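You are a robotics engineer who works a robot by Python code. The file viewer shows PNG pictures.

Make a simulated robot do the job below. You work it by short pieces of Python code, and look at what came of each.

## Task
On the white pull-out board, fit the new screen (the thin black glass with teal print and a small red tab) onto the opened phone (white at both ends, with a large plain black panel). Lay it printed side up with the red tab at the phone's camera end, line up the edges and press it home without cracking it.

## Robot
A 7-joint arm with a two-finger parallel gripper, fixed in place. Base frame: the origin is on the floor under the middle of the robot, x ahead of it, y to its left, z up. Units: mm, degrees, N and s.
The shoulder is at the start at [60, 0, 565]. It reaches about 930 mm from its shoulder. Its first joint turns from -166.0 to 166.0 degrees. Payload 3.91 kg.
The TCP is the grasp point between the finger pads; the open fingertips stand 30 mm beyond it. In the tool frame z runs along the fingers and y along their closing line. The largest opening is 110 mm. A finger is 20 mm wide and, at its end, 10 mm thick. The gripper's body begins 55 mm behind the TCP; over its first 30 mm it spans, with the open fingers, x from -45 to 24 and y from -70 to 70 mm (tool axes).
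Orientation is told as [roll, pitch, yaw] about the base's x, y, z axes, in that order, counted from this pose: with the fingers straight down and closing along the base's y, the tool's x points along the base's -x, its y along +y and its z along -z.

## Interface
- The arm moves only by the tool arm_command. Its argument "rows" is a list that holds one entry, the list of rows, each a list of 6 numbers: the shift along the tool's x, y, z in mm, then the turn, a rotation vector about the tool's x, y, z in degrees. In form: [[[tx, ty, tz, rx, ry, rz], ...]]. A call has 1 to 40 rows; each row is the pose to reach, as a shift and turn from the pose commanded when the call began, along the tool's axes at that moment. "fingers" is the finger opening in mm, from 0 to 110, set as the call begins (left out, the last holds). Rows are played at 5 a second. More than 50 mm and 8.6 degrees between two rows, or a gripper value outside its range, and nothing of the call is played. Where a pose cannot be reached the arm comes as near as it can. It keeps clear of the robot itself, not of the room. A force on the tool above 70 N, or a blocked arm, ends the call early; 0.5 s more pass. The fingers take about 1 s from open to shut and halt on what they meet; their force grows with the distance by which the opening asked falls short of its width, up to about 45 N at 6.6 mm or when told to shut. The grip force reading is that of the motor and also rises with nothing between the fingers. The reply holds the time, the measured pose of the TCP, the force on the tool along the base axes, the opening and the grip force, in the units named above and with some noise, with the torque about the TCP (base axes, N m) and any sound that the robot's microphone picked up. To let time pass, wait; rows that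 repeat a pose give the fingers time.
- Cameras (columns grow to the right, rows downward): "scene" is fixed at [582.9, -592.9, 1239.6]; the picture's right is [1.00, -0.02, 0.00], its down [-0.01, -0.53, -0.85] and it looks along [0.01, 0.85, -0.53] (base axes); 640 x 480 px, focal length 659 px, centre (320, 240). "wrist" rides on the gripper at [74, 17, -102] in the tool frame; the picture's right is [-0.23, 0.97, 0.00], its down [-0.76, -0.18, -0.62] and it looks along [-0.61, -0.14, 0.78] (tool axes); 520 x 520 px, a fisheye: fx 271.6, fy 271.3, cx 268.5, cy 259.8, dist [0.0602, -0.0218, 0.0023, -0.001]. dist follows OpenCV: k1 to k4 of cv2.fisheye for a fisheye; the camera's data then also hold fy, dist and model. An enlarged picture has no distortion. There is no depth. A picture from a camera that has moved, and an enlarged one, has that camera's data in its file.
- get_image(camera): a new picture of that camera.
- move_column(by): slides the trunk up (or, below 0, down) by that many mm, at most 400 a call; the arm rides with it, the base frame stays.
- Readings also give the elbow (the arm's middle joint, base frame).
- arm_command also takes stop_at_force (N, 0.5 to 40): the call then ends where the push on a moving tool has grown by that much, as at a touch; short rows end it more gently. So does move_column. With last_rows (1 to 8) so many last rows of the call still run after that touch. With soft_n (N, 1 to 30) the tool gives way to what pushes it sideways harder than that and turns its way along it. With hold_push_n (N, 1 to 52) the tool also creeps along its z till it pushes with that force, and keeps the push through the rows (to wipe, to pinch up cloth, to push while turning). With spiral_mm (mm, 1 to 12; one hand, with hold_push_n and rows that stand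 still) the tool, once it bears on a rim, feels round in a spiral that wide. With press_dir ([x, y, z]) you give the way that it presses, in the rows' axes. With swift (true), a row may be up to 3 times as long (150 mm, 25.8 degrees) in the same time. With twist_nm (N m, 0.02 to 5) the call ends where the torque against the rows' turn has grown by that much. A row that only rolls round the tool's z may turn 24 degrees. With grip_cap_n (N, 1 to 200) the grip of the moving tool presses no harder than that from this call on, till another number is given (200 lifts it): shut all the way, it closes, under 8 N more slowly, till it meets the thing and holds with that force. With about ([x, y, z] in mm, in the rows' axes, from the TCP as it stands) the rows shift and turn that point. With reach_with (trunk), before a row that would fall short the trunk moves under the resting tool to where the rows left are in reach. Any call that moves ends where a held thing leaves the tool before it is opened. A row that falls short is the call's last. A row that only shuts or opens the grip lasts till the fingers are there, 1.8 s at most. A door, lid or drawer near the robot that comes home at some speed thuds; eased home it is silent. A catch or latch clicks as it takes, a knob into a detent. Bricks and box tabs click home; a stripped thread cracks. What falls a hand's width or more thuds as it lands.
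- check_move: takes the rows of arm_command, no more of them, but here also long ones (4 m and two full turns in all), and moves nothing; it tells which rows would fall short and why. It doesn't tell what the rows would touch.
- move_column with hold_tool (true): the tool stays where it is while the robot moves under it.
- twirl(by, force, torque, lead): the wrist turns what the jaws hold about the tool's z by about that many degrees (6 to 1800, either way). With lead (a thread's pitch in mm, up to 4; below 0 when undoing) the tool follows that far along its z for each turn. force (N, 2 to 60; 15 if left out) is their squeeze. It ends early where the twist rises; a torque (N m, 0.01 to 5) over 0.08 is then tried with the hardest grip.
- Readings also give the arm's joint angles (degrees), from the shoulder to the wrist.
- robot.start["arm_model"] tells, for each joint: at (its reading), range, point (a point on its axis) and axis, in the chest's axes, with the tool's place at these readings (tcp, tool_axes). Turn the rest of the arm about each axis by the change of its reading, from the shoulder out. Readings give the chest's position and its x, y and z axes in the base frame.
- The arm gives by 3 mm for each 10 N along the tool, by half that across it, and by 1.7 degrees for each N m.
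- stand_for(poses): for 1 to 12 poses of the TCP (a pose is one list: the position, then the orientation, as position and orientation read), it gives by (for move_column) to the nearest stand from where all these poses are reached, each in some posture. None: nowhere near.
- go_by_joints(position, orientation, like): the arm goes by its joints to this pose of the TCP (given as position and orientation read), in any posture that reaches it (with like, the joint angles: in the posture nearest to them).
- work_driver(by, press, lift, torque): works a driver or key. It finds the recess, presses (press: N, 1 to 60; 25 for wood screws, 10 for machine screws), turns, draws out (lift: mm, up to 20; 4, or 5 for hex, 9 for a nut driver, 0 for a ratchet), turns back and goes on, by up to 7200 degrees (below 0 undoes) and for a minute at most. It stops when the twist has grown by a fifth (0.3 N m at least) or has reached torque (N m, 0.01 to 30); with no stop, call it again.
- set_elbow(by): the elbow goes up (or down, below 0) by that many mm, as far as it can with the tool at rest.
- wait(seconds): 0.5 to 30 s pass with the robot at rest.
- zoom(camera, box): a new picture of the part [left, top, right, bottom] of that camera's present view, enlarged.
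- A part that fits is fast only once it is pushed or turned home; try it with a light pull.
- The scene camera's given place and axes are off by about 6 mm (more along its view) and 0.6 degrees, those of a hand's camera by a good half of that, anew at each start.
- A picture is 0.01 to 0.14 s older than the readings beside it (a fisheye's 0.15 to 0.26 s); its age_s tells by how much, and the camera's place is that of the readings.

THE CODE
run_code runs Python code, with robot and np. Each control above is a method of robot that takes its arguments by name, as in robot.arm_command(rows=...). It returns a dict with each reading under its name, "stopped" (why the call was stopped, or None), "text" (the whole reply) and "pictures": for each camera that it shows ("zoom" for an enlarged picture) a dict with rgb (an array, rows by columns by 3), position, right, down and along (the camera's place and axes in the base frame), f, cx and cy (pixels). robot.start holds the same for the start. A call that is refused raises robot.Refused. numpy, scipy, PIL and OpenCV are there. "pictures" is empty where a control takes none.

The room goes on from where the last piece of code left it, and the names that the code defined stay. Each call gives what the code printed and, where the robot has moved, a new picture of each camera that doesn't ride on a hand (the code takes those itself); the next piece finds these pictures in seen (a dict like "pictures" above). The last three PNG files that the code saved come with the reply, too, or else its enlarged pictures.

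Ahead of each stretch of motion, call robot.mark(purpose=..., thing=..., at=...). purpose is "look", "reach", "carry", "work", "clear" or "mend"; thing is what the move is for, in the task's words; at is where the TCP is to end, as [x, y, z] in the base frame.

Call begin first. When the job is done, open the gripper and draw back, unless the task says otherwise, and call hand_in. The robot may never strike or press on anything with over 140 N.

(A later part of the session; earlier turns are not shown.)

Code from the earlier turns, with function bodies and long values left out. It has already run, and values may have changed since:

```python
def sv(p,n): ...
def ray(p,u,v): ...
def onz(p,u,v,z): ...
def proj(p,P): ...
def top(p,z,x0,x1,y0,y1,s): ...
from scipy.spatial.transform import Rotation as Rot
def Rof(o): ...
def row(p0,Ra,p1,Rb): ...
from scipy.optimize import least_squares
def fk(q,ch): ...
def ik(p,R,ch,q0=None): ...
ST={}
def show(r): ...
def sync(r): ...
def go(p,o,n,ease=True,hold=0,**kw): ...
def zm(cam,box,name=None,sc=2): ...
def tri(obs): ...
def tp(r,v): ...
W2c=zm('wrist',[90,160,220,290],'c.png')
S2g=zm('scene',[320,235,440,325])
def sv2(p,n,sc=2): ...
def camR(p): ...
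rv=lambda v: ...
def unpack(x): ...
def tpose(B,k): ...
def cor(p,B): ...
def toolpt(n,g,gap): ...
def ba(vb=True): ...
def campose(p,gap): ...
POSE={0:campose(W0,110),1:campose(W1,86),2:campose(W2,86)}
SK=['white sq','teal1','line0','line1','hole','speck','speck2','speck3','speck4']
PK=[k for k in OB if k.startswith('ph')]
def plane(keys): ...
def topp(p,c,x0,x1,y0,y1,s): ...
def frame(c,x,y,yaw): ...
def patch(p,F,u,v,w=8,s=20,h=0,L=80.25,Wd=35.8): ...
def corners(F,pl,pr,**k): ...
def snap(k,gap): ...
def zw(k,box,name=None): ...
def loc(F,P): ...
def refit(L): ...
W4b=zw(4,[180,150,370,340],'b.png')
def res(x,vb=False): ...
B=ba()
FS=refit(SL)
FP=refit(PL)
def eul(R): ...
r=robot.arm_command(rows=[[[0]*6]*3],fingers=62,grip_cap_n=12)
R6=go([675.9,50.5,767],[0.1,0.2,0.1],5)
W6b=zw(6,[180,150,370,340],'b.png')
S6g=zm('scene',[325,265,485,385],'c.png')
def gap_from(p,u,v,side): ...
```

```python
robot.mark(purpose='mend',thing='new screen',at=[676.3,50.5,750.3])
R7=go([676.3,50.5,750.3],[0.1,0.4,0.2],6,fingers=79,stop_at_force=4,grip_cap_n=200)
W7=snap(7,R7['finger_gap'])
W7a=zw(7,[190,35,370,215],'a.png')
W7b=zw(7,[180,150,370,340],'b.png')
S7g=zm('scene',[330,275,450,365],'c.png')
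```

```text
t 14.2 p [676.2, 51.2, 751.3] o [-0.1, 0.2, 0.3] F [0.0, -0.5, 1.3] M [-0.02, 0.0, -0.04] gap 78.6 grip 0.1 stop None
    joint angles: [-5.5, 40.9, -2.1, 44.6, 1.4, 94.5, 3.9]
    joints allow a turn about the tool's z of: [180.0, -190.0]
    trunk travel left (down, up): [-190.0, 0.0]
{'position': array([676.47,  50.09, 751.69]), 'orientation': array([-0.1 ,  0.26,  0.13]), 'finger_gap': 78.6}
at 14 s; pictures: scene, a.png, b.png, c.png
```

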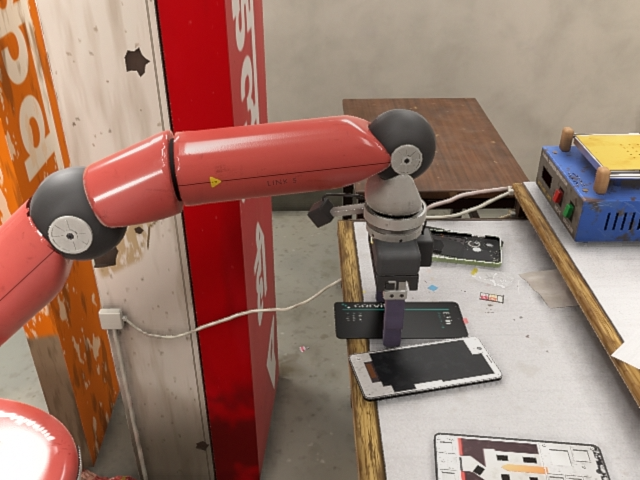

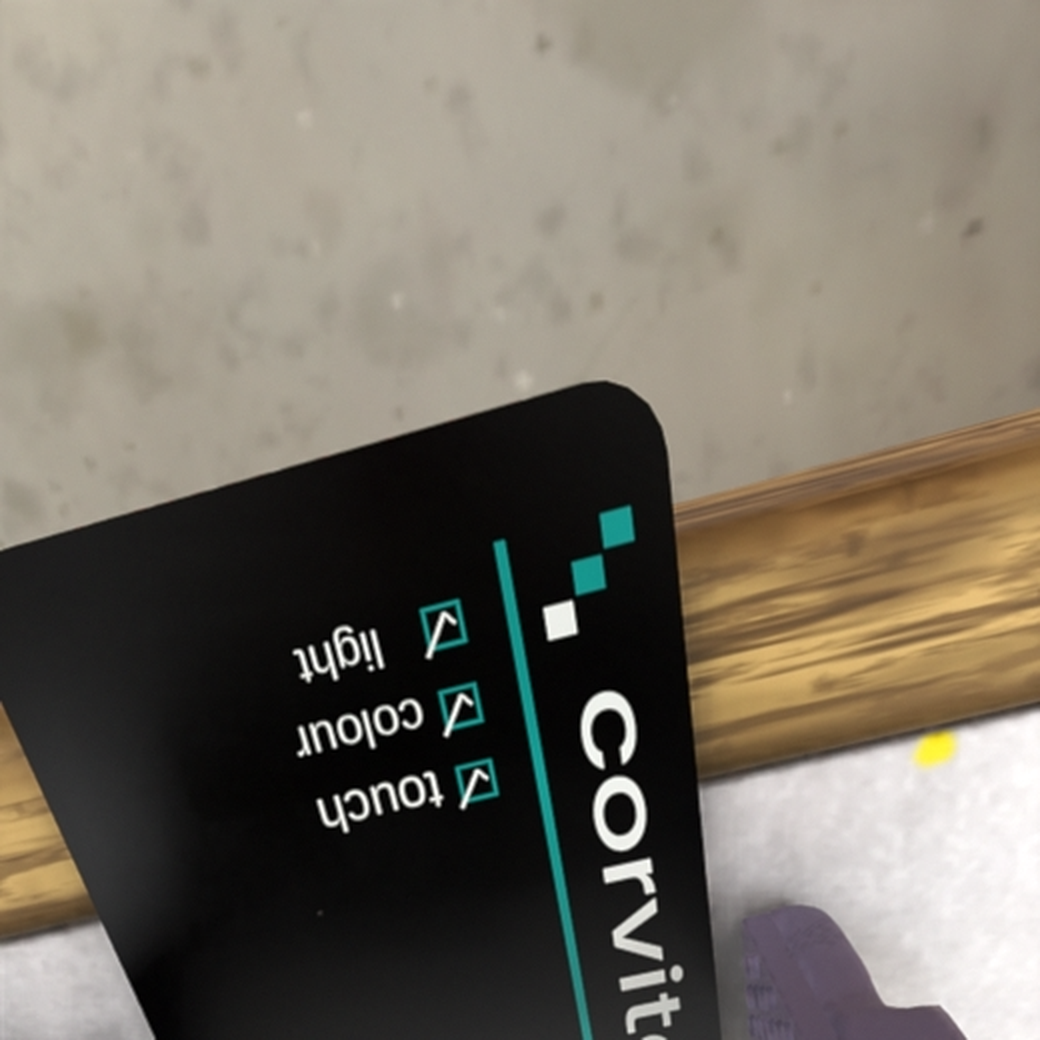

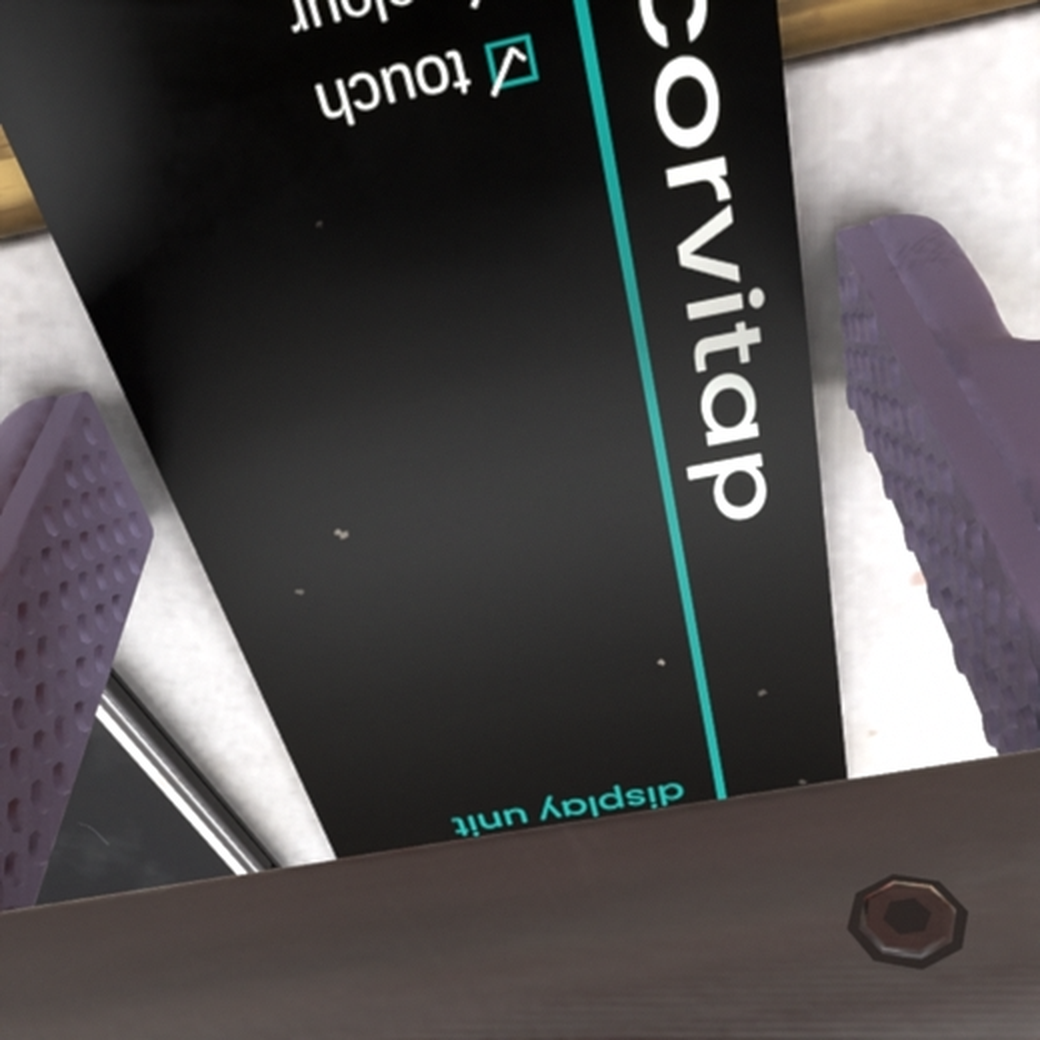

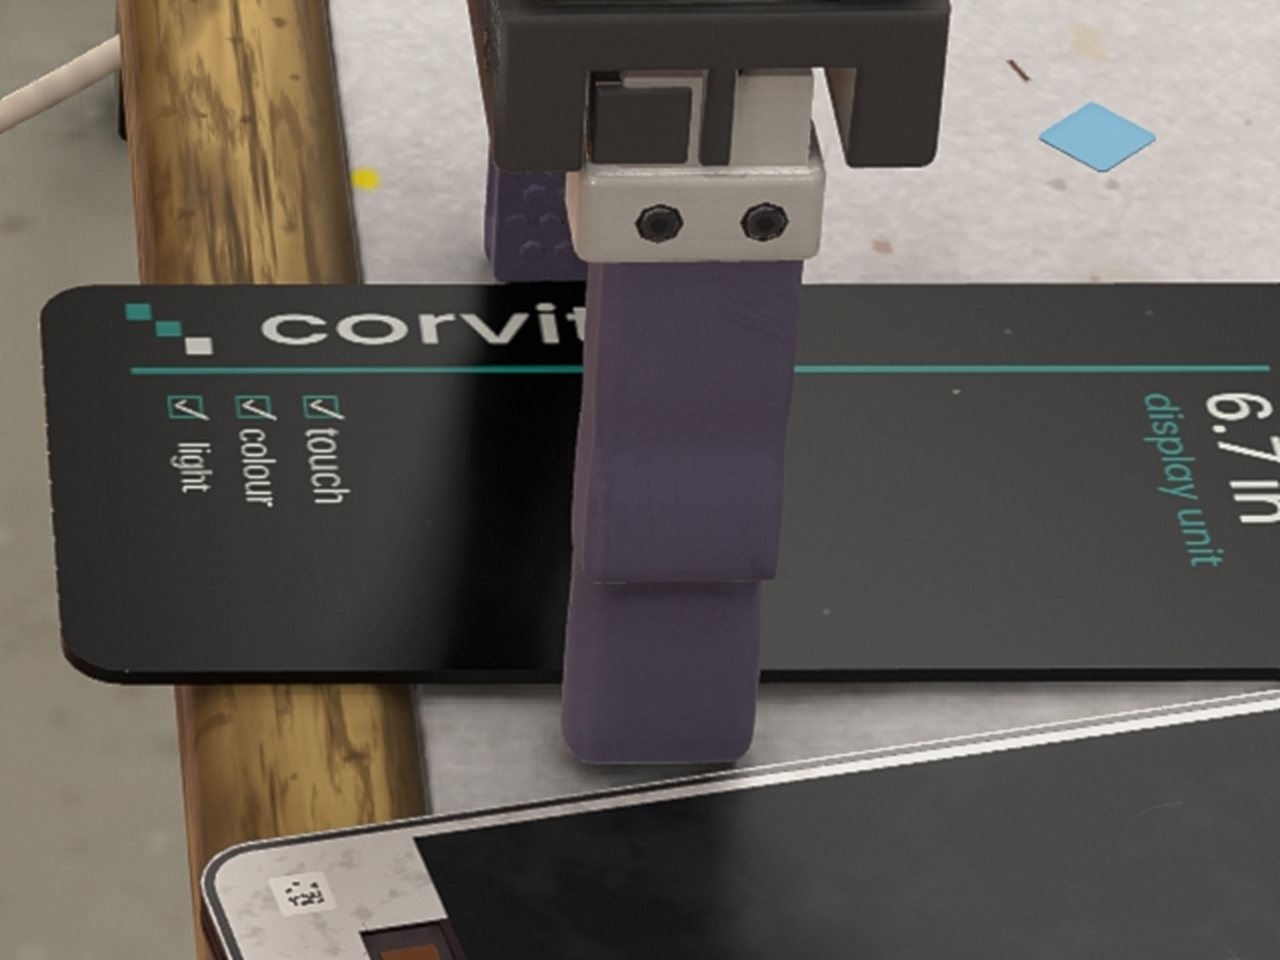

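```python
SL={k:loc(FS,B['X'][k]) for k in SK};PL={k:loc(FP,B['X'][k]) for k in PK}
def solve(k,F0,sobs,wobs,tobs,sig=[3,3,3,2,2,2]):
    def un(x):
        B['P'][k]=x[:6];return (F0[0]+x[6:9],rv(x[9:])@F0[1])
    def f(x):
        F=un(x);out=[]
        for n,p,u,v in sobs: out+=list((proj(cor(p,B),F[0]+F[1]@SL[n])*2-[u,v])/.7)
        for n,p,u,v in wobs: out+=list((proj(cor(p,B),B['X'][n])*2-[u,v])/1)
        t,R=tpose(B,k)
        for n,p,u,v in tobs: out+=list((proj(cor(p,B),t+R@toolpt(n,B['g'],POSE[k]['finger_gap']))*2-[u,v])/(.7 if n[0]=='s' else 2.5))
        return np.r_[out,x[:6]/[.8,.8,.8,.1,.1,.1],x[6:]/sig]
    s=least_squares(f,np.zeros(12));F=un(s.x);t,R=tpose(B,k)
    print('res',s.fun.round(1));print('tool',t,eul(R));print('screen',F[0],Rot.from_matrix(F[1]).as_euler('xyz',degrees=True))
    print('tips',[loc(F,t+R@np.array(v)) for v in ([10,36,30],[-10,36,30],[10,-36,30],[-10,-36,30])])
    return F,t,R
FS7,t,R=solve(7,FS,[('white sq',W7a,560.5,620.5),('teal1',W7a,617.5,527),('line0',W7a,499.5,541),('speck3',W7a,320,913),('speck',W7b,341,534),('speck4',W7b,661,662),('white sq',S7g,199,346),('teal1',S7g,138.5,312),('line1',S7g,1269.5,368),('speck4',S7g,956,392)],[('yellow',W7a,935,749)],[('s1',S7g,659.5,223),('s2',S7g,764.5,221.5),('Rn',S7g,495,280)],sig=[3,3,.05,.03,.03,2])
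```

```text
res [-0.1  0.7  0.   0.1  0.   0.7 -0.1  0.7  0.3  0.2  0.4 -0.4 -1.1 -0.2 -0.8 -0.8 -0.3  1.  -0.4  0.2  0.2 -0.2  0.8 -0.4  0.8  0.1  2.2 -0.7 -0.4  0.8 -0.7
  0.3 -2.4 -1.1  0.1  0.4 -0.1 -0.  -0.9  0.1]
tool [676.16  50.76 751.09] [-0.07  0.02  0.02]
screen [690.33  50.95 722.81] [-0.06  0.92  0.19]
tips [array([-24.05,  35.85,  -2.11]), array([-4.05, 35.8 , -1.79]), array([-24.26, -36.15,  -2.1 ]), array([ -4.26, -36.2 ,  -1.78])]
at 14 s; pictures: none, as the robot has not moved
```

```python
ST['p'],ST['R']=t,R
r=go([676.2,50.85,750.4],[-0.07,0.3,0.15],1)
r=robot.arm_command(rows=[[[0]*6]*3],fingers=69);show(r)
W8=snap(8,r['finger_gap'])
W8b=zw(8,[180,150,370,340],'b.png')
```

```text
t 14.8 p [675.9, 50.2, 750.7] o [-0.1, 0.7, 0.2] F [-0.6, 0.2, -0.4] M [-0.01, 0.01, 0.01] gap 78.6 grip 0.1 stop None
    joint angles: [-5.5, 41.6, -2.1, 43.4, 1.4, 95.5, 3.9]
    joints allow a turn about the tool's z of: [180.0, -190.0]
    trunk travel left (down, up): [-190.0, 0.0]
t 15.8 p [675.7, 49.9, 750.6] o [-0.1, 0.3, 0.2] F [1.0, -0.6, 1.1] M [0.06, -0.05, 0.04] gap 71.3 grip 13.0 stop None
    mean force: [-0.34, 0.14, 0.47]
    joint angles: [-5.4, 41.2, -2.1, 44.3, 1.4, 94.7, 3.7]
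    joints allow a turn about the tool's z of: [180.0, -190.0]
    trunk travel left (down, up): [-190.0, 0.0]
{'position': array([676.82,  49.76, 749.72]), 'orientation': array([-0.2 ,  0.42,  0.24]), 'finger_gap': 71.3}
at 16 s; pictures: scene, b.png
```

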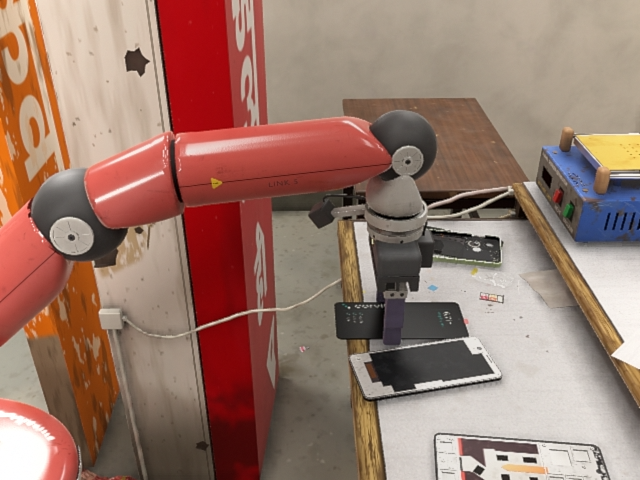

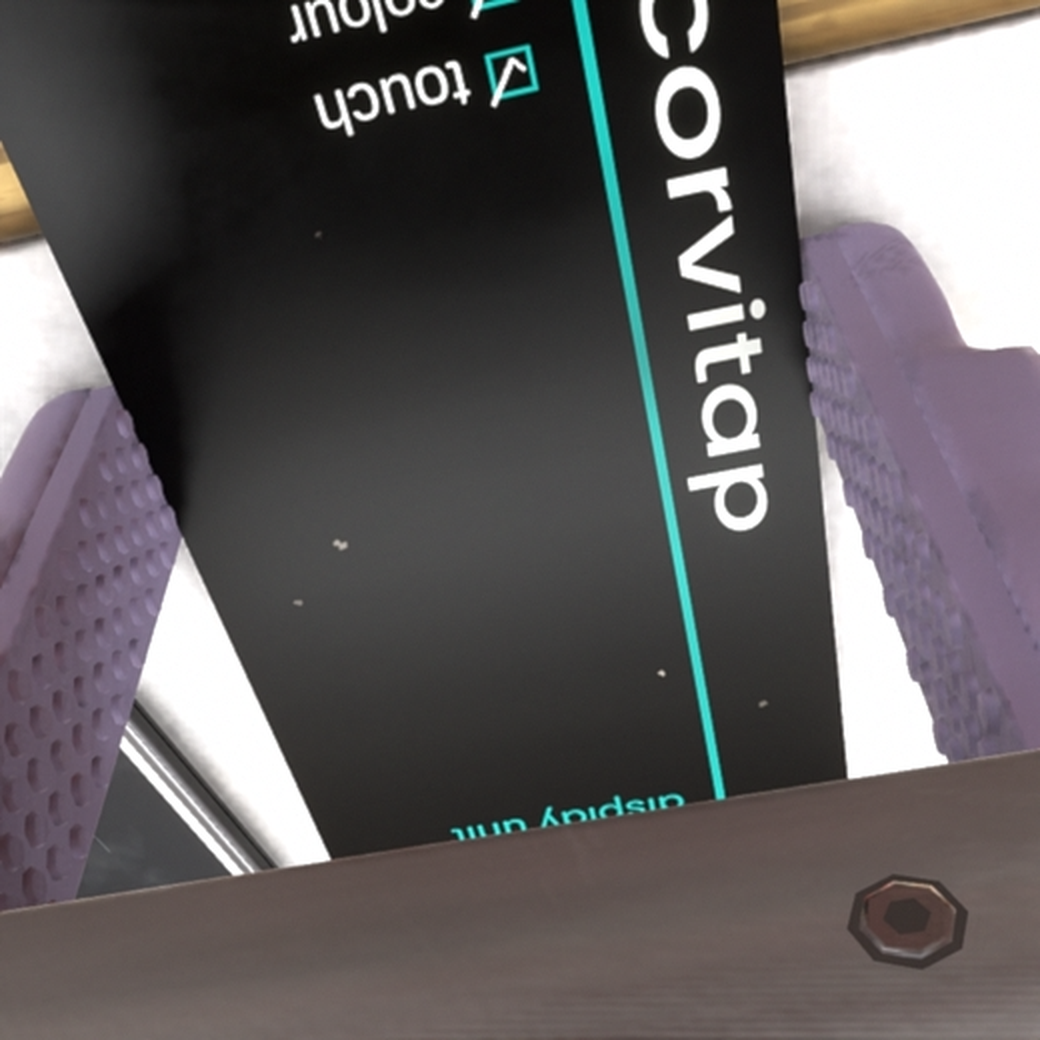

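```python
robot.mark(purpose='carry',thing='new screen',at=[694.4,-41,756])
R9=go([676.2,50.85,766],[-0.07,0.2,0.15],5)
W9=snap(9,R9['finger_gap'])
W9a=zw(9,[190,35,370,215],'a.png')
W9b=zw(9,[180,150,370,340],'b.png')
S9g=zm('scene',[325,265,485,385],'c.png')
```

```text
t 17.1 p [676.0, 51.5, 765.2] o [-0.2, 0.4, 0.1] F [0.3, 0.9, -0.9] M [-0.01, 0.01, 0.01] gap 71.3 grip 13.3 stop None
    joint angles: [-5.4, 42.3, -2.1, 39.6, 1.4, 98.4, 3.9]
    joints allow a turn about the tool's z of: [180.0, -180.0]
    trunk travel left (down, up): [-190.0, 0.0]
{'position': array([677.72,  49.11, 765.24]), 'orientation': array([-0.21,  0.4 ,  0.14]), 'finger_gap': 71.3}
at 17 s; pictures: scene, a.png, b.png, c.png
```

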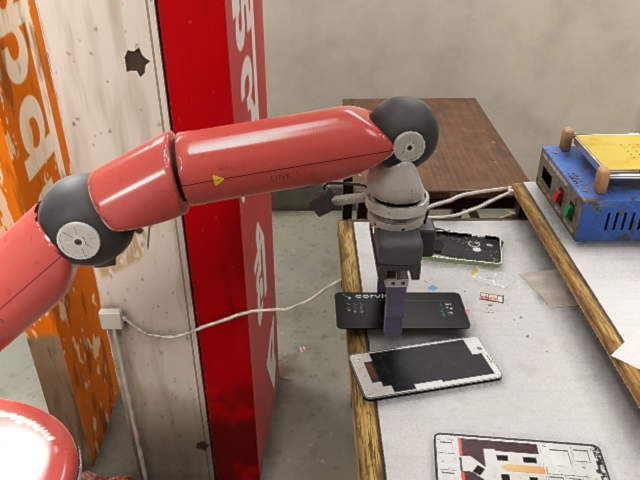

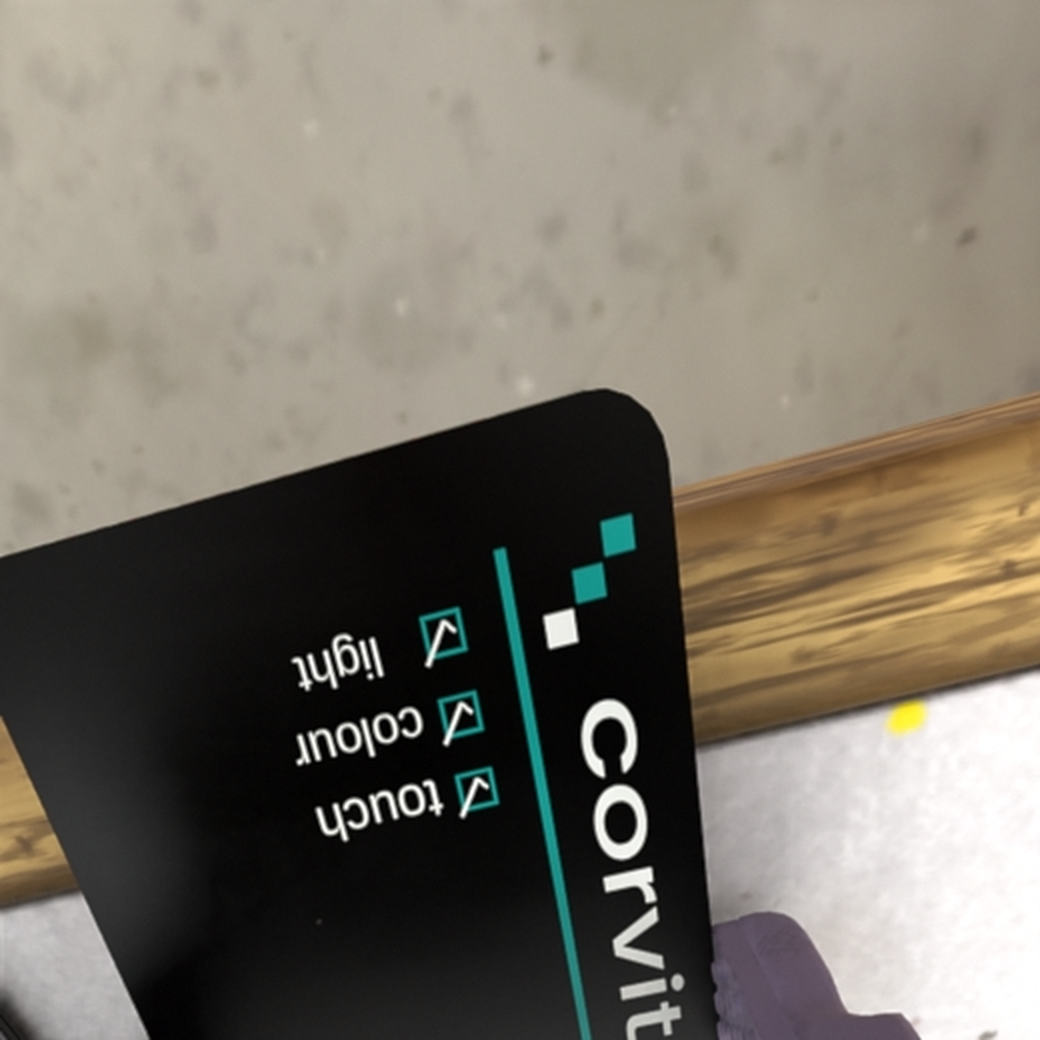

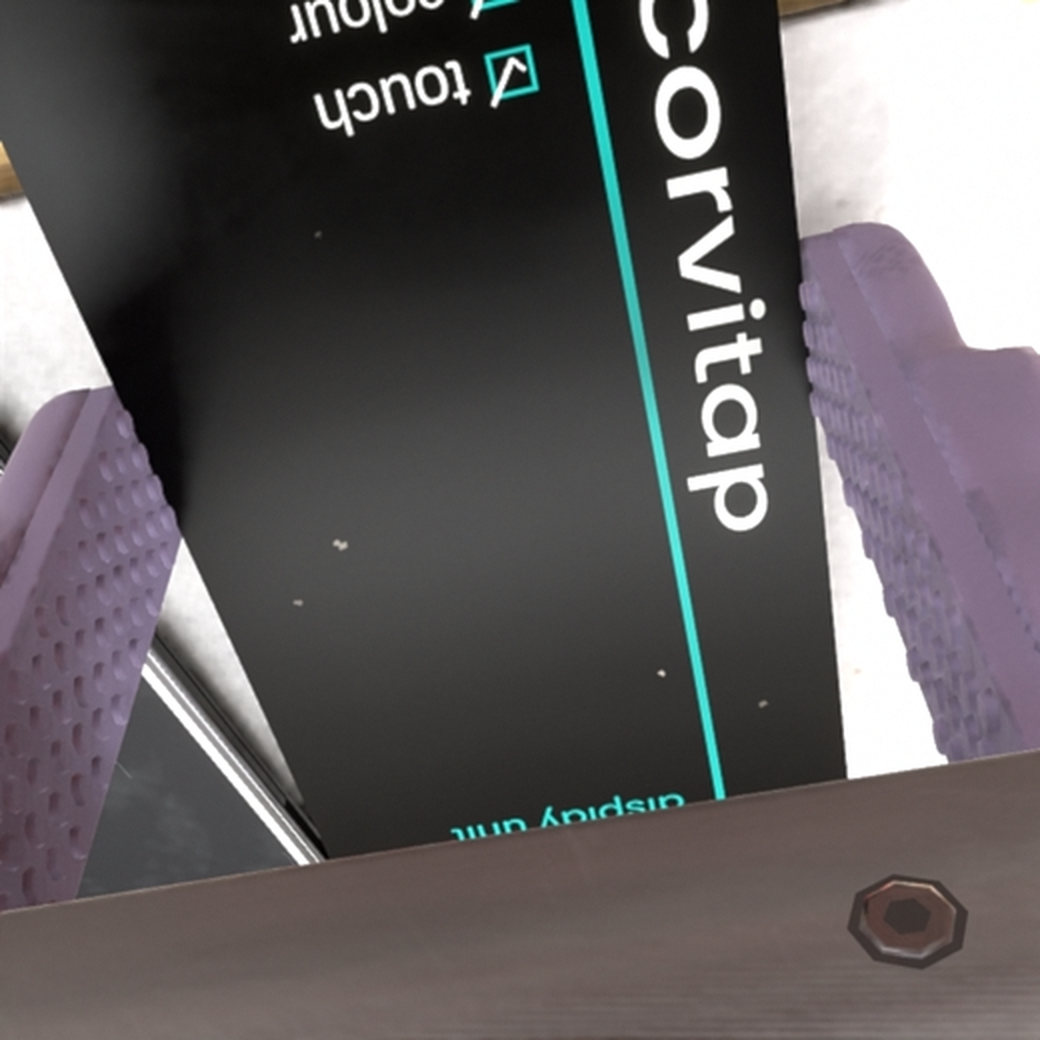

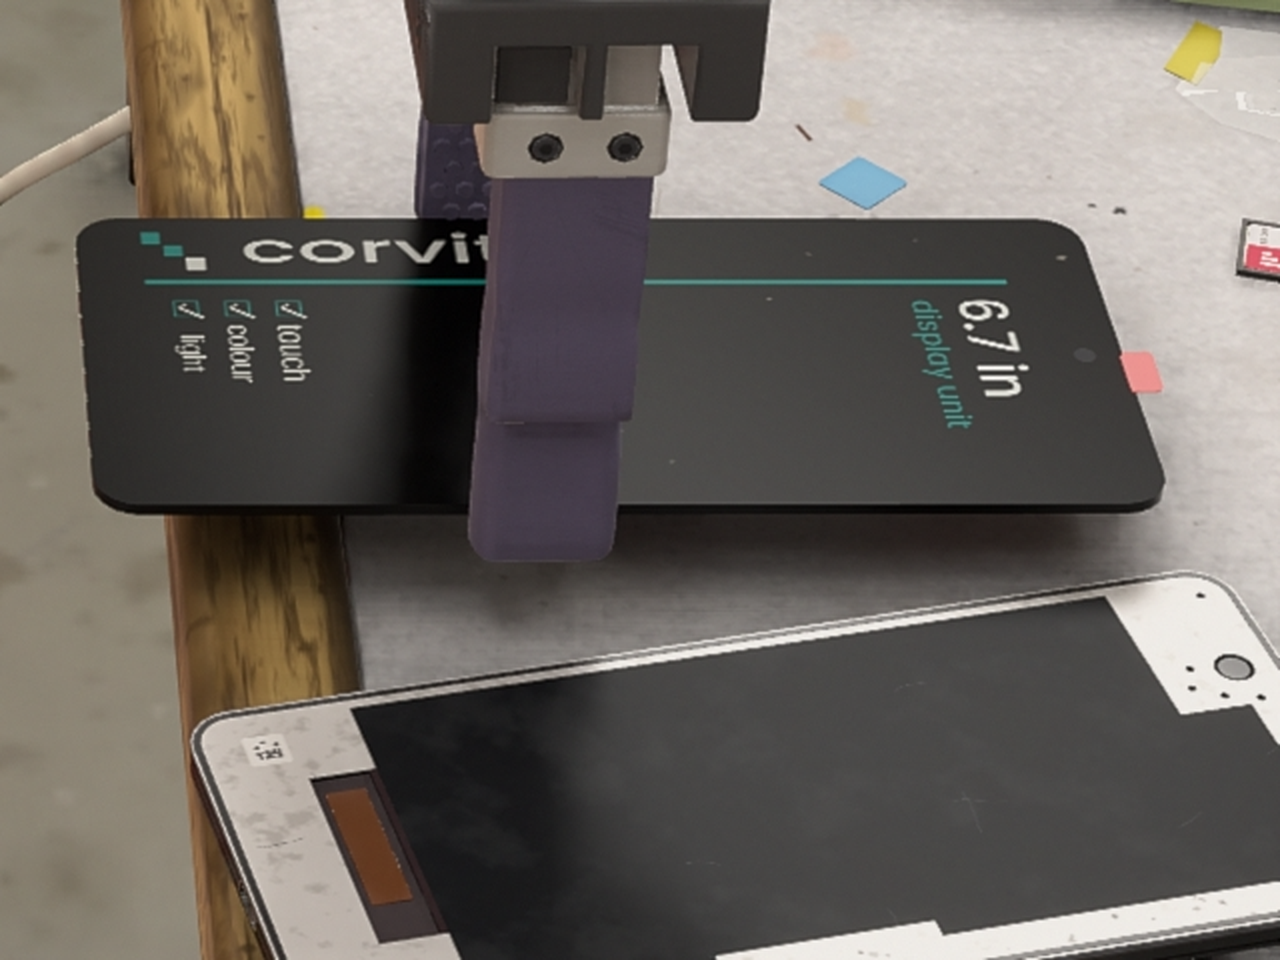

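```python
def wob(a,b): return [('white sq',a,561,629),('teal1',a,618.5,535),('line0',a,500,549),('speck3',a,319,921.5),('speck',b,340,544.5),('speck4',b,661.5,673)]
FS9,t,R=solve(9,(FS7[0]+[0,0,15],FS7[1]),wob(W9a,W9b)+[('white sq',S9g,196,264),('teal1',S9g,150.5,238.5),('line0',S9g,145.5,282),('line1',S9g,1006.5,282),('speck4',S9g,769,299),('hole',S9g,1085,355)],[('yellow',W9a,907,717)],[('s1',S9g,545.5,148),('s2',S9g,625,147.5)])
ST['p'],ST['R']=t,R
Hs=(R.T@(FS9[0]-t),R.T@FS9[1]);print(Hs)
def target(h):
    Rt=FP[1]@Hs[1].T;return FP[0]+FP[1][:,2]*(2+h)-Rt@Hs[0],Rt
pt,Rt=target(6);print(pt,eul(Rt),target(0)[0])
print(robot.check_move(rows=[[row(t,R,pt,Rt)]])['text'])
assert abs(pt[0]-694.5)<2 and abs(pt[1]+41)<2 and abs(pt[2]-762)<2
R10=go(pt,Rt,8)
W10=snap(10,R10['finger_gap'])
W10a=zw(10,[190,35,370,215],'a.png')
W10b=zw(10,[180,150,370,340],'b.png')
S10g=zm('scene',[345,295,510,418.75],'c.png')
```

```text
res [ 0.2  0.1  0.2  0.1 -0.1  0.5  0.1  0.3  0.1  0.   0.2  0.1 -0.9  0.1 -1.5  0.  -1.5  0.3  0.4 -0.2  0.9 -0.   0.8  0.6 -1.3 -1.9  0.4  0.3 -0.1  0.1 -1.4
  1.1  0.2 -1.5  0.2  1.4  0.2 -0.3  0.2 -0.1  0.1  0.1]
tool [676.59  49.98 765.37] [-0.36  0.42  0.28]
screen [691.06  49.94 738.4 ] [-0.22  1.13  0.4 ]
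tips [array([-24.55,  35.99,  -3.53]), array([-4.55, 35.95, -3.28]), array([-24.7 , -36.01,  -3.36]), array([ -4.7 , -36.05,  -3.11])]
(array([-14.67,   0.05,  26.86]), array([[-1.  ,  0.  , -0.01],
       [ 0.  ,  1.  , -0.  ],
       [ 0.01, -0.  , -1.  ]]))
[693.96 -41.08 761.36] [-0.01  0.05 11.99] [693.88 -41.09 755.36]
every row is in reach
t 19.1 p [693.1, -38.6, 760.4] o [0.2, 0.1, 11.8] F [0.3, -0.7, -1.1] M [0.02, -0.01, 0.01] gap 71.3 grip 13.0 stop None
    joint angles: [3.6, 47.4, -0.5, 30.7, 0.5, 101.8, -15.7]
    joints allow a turn about the tool's z of: [190.0, -160.0]
    trunk travel left (down, up): [-190.0, 0.0]
{'position': array([693.13, -40.35, 760.54]), 'orientation': array([ 0.2 ,  0.24, 11.8 ]), 'finger_gap': 71.3}
at 19 s; pictures: scene, a.png, b.png, c.png
```

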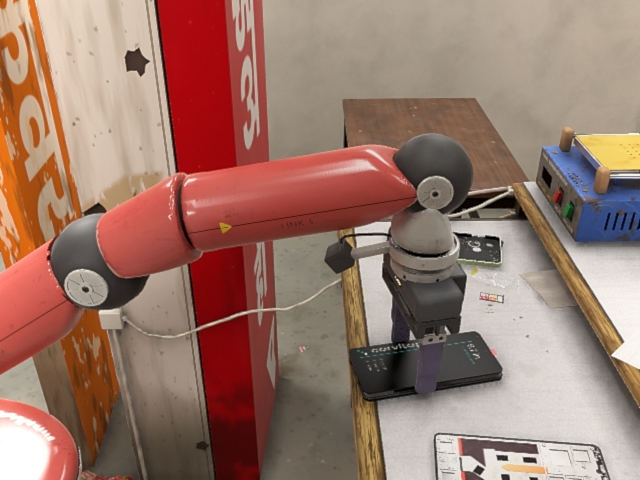

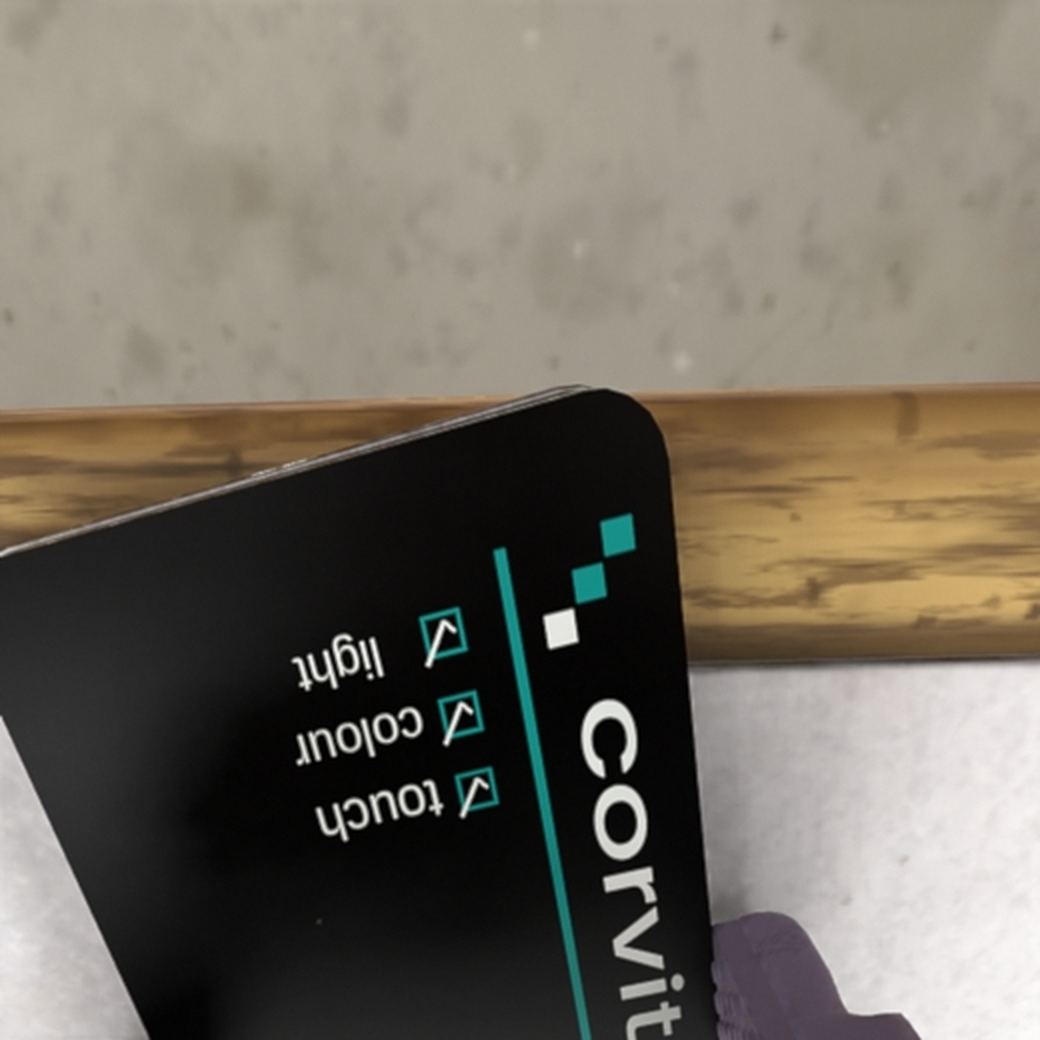

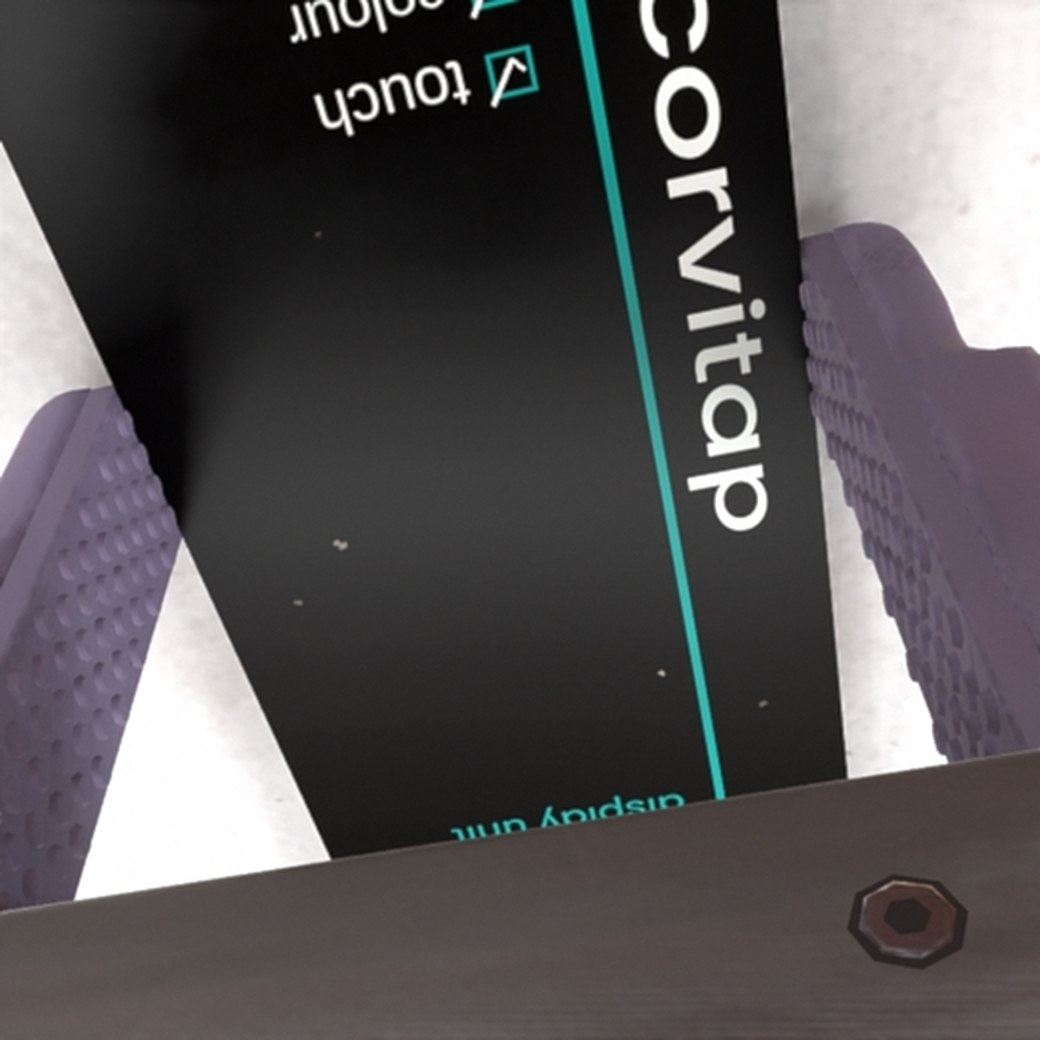

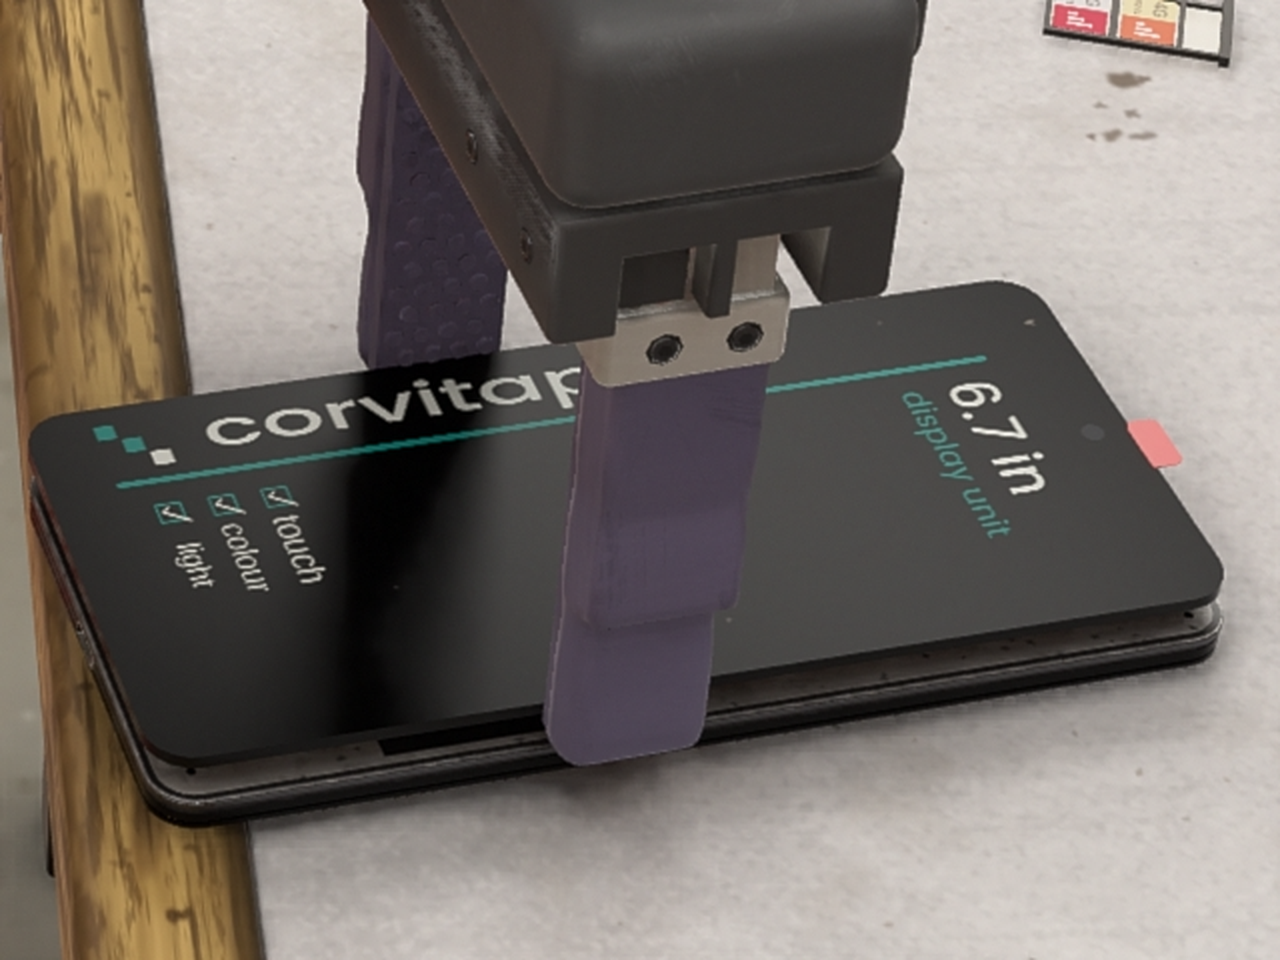

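```python
B['P'][10]=np.zeros(6)
print(proj(cor(W10,B),[B['X']['yellow'],B['X']['pink']]))
W10c=zw(10,[400,130,520,270],'a.png')
W10d=zw(10,[20,190,160,330],'b.png')
S10d=zm('scene',[425,410,518.3,480],'c.png')
print(proj(cor(W10c,B),[B['X']['yellow'],B['X']['pink']])*2)
```

```text
[[502.28 159.64]
 [458.53 237.88]]
[[774.65 320.09]
 [354.65 805.24]]
at 19 s; pictures: a.png, b.png, c.png
```

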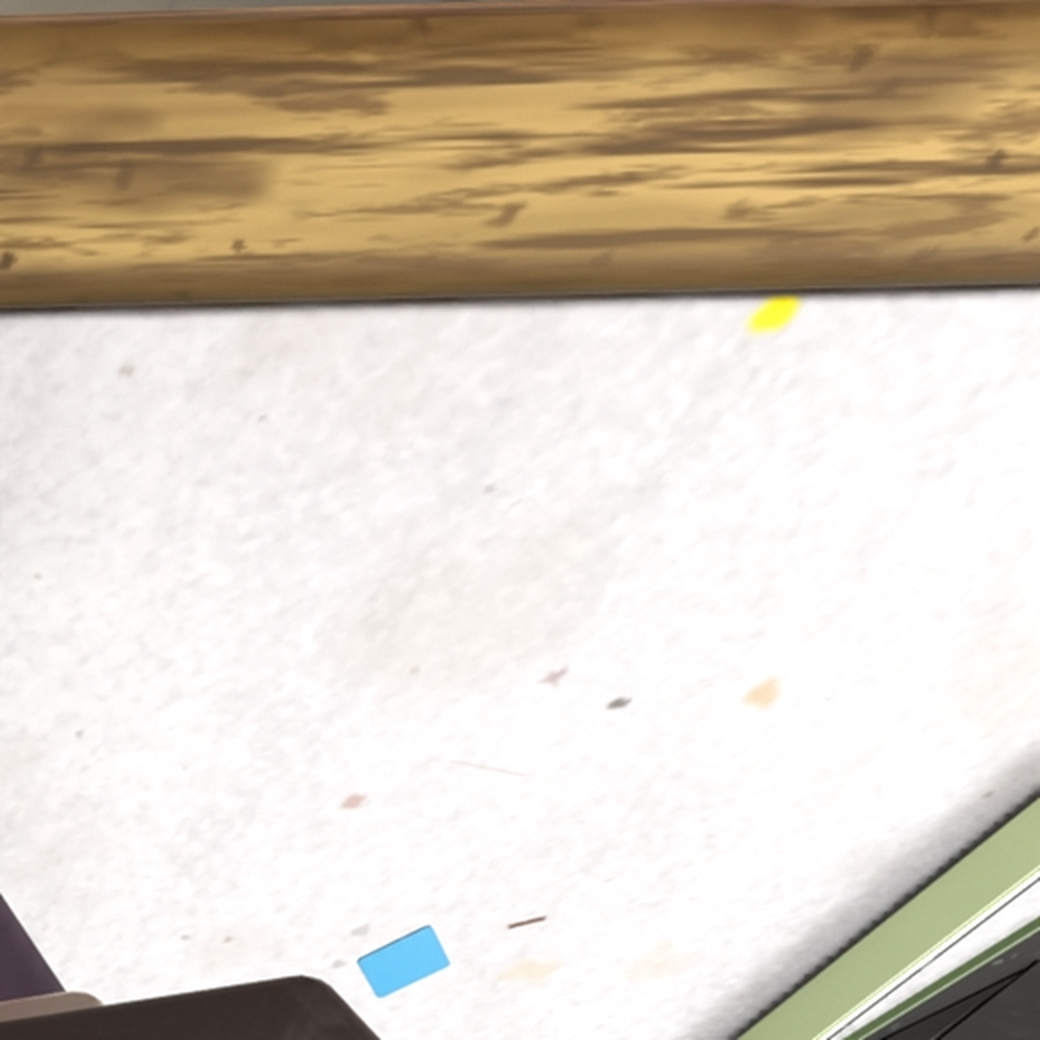

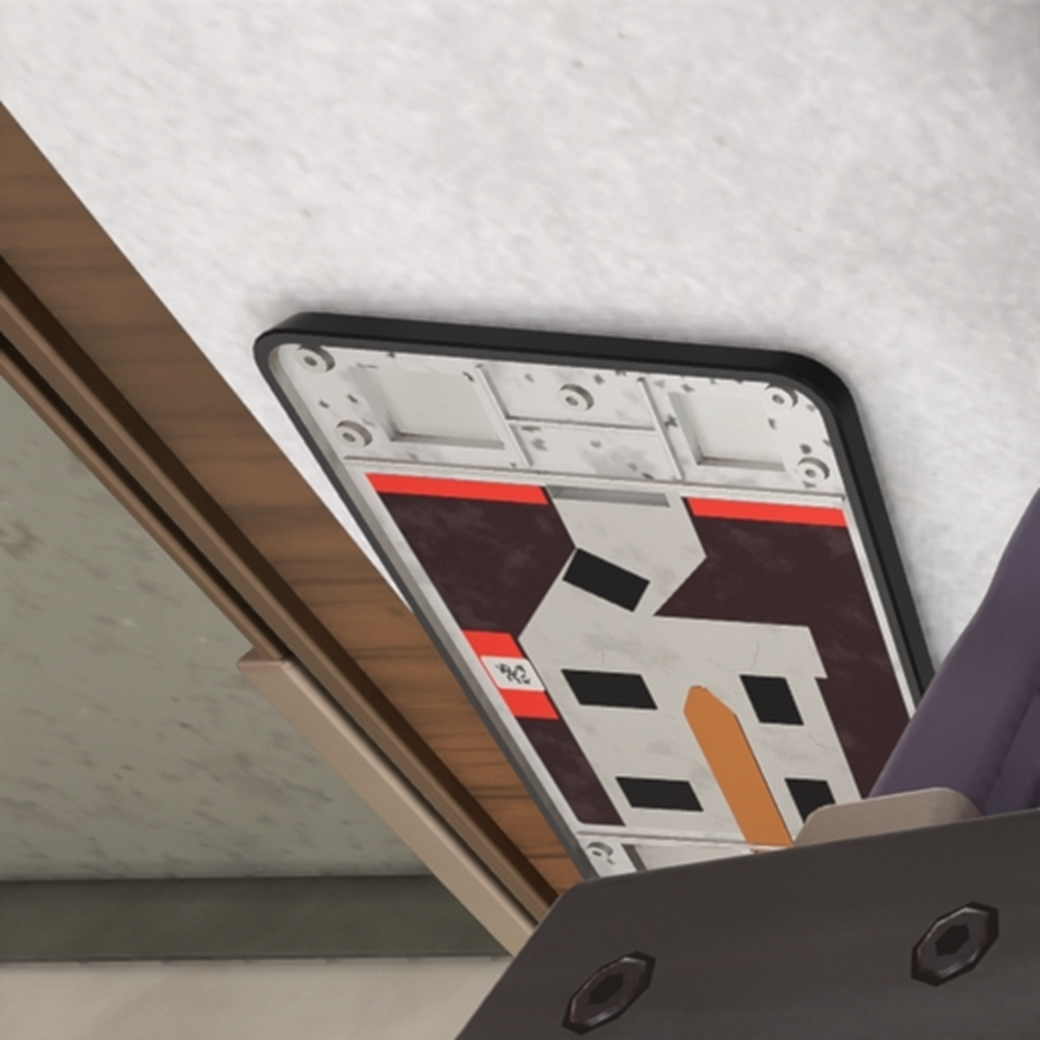

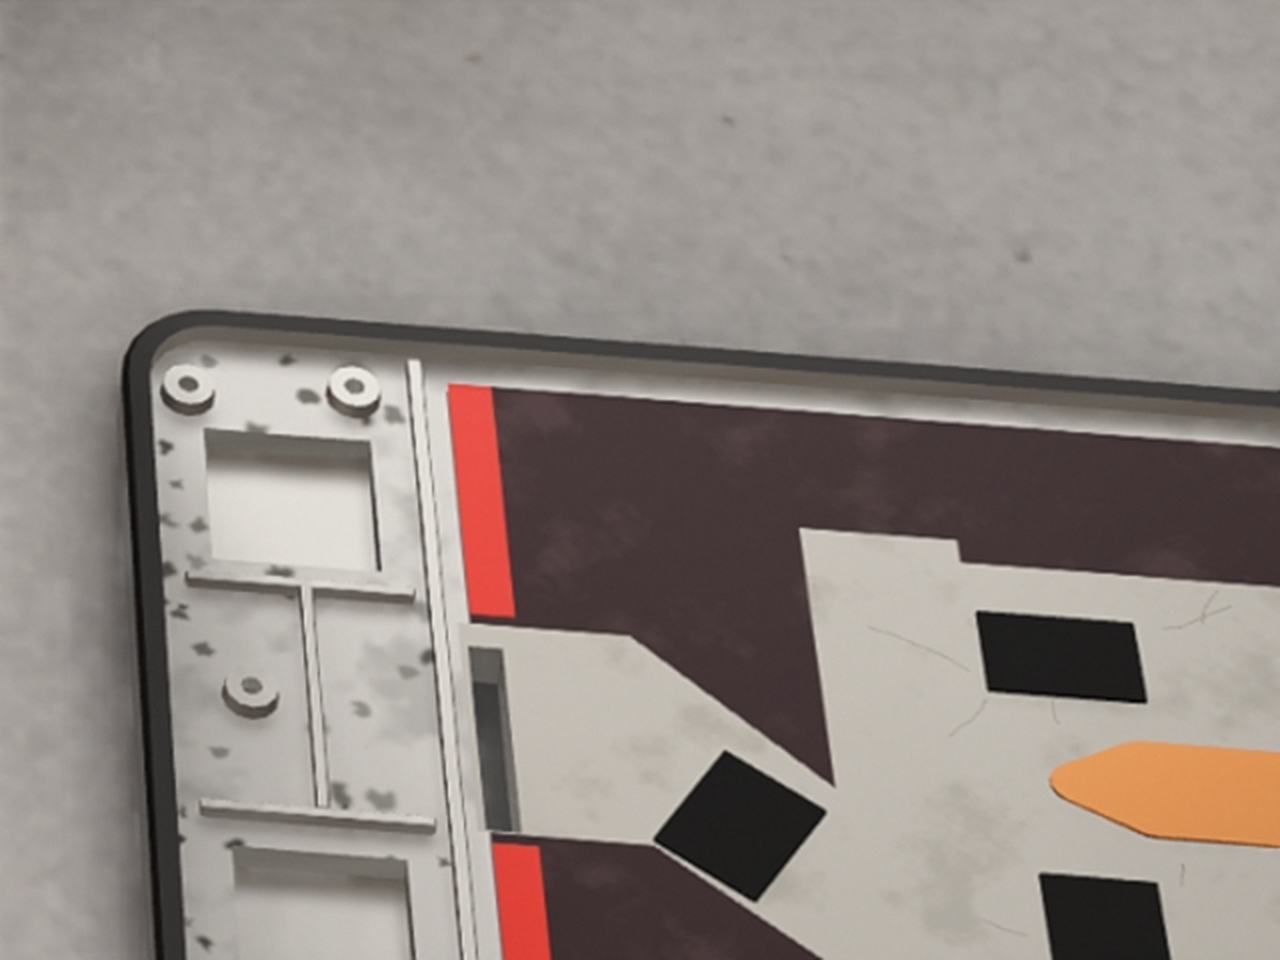

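```python
def tric(o): return tri([(cor(p,B),u,v) for p,u,v in o])
for n,o in {'boss1':[(S10d,188.5,383.5),(W2c,145,941)],'boss2':[(S10d,354.5,385.5),(W2c,194,996.5)]}.items():
    X,e=tric(o);B['X'][n]=X;print(n,X,e)
B['X']['dark']=onz(cor(S2g,B),840/2,542/2,719.42)
B['X']['dia']=onz(cor(S2g,B),1204/2,564/2,719.6)
F0=(FP[0]+[0,0,7],FP[1])
FS10,t,R=solve(10,F0,wob(W10a,W10b)+[('white sq',S10g,162.5,456.5),('teal1',S10g,105.5,433),('line0',S10g,117,486),('line1',S10g,986,357.5),('speck2',S10g,1030,322),('hole',S10g,1092.5,432)],
 [('yellow',W10c,774,314.5),('pink',W10c,353,801.5),('dark',W10c,619,703.5),('dia',W10c,404,961.5),('boss1',W10d,779,398),('boss2',W10d,810.5,472)],[('s1',S10g,664.5,349),('s2',S10g,745,337)])
def rel(F): print('rel to phone',loc(FP,F[0]),Rot.from_matrix(FP[1].T@F[1]).as_euler('xyz',degrees=True))
rel(FS10);print(R.T@(FS10[0]-t))
print(proj(cor(S10g,B),[B['X']['ph dot3'],B['X']['ph dot2']])*2)
```

```text
boss1 [ 706.46 -140.72  724.28] [0.02, 0.02]
boss2 [ 718.34 -141.14  724.19] [0.13, 0.13]
res [-0.2 -1.2 -0.4 -1.3 -0.5 -0.7  0.1 -0.2  0.3 -0.2  0.4 -1.7  1.8 -0.5  0.5 -0.6  1.6 -0.7  1.1  0.2  0.6 -0.   1.7 -0.8  0.1  1.2 -0.7  1.   0.4  0.8 -1.3
  1.2  0.4  2.8  1.7  1.5 -0.2  0.4 -0.2  0.   0.6  0.8  0.2 -0.9 -1.1  0.3 -0.1  0.5  0.1 -0.1  0.  -0.1]
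tool [693.6  -39.72 760.67] [ 0.09  0.14 11.82]
screen [707.82 -36.61 733.69] [-0.08  0.86 11.98]
tips [array([-24.49,  35.99,  -3.26]), array([-4.49, 35.94, -3.01]), array([-24.68, -36.01,  -3.47]), array([ -4.68, -36.06,  -3.22])]
rel to phone [-0.14  1.44  7.2 ] [-0.2   0.1  -0.14]
[-14.63   0.08  26.94]
[[ 190.98  771.64]
 [1188.68  615.01]]
at 19 s; pictures: none, as the robot has not moved
```

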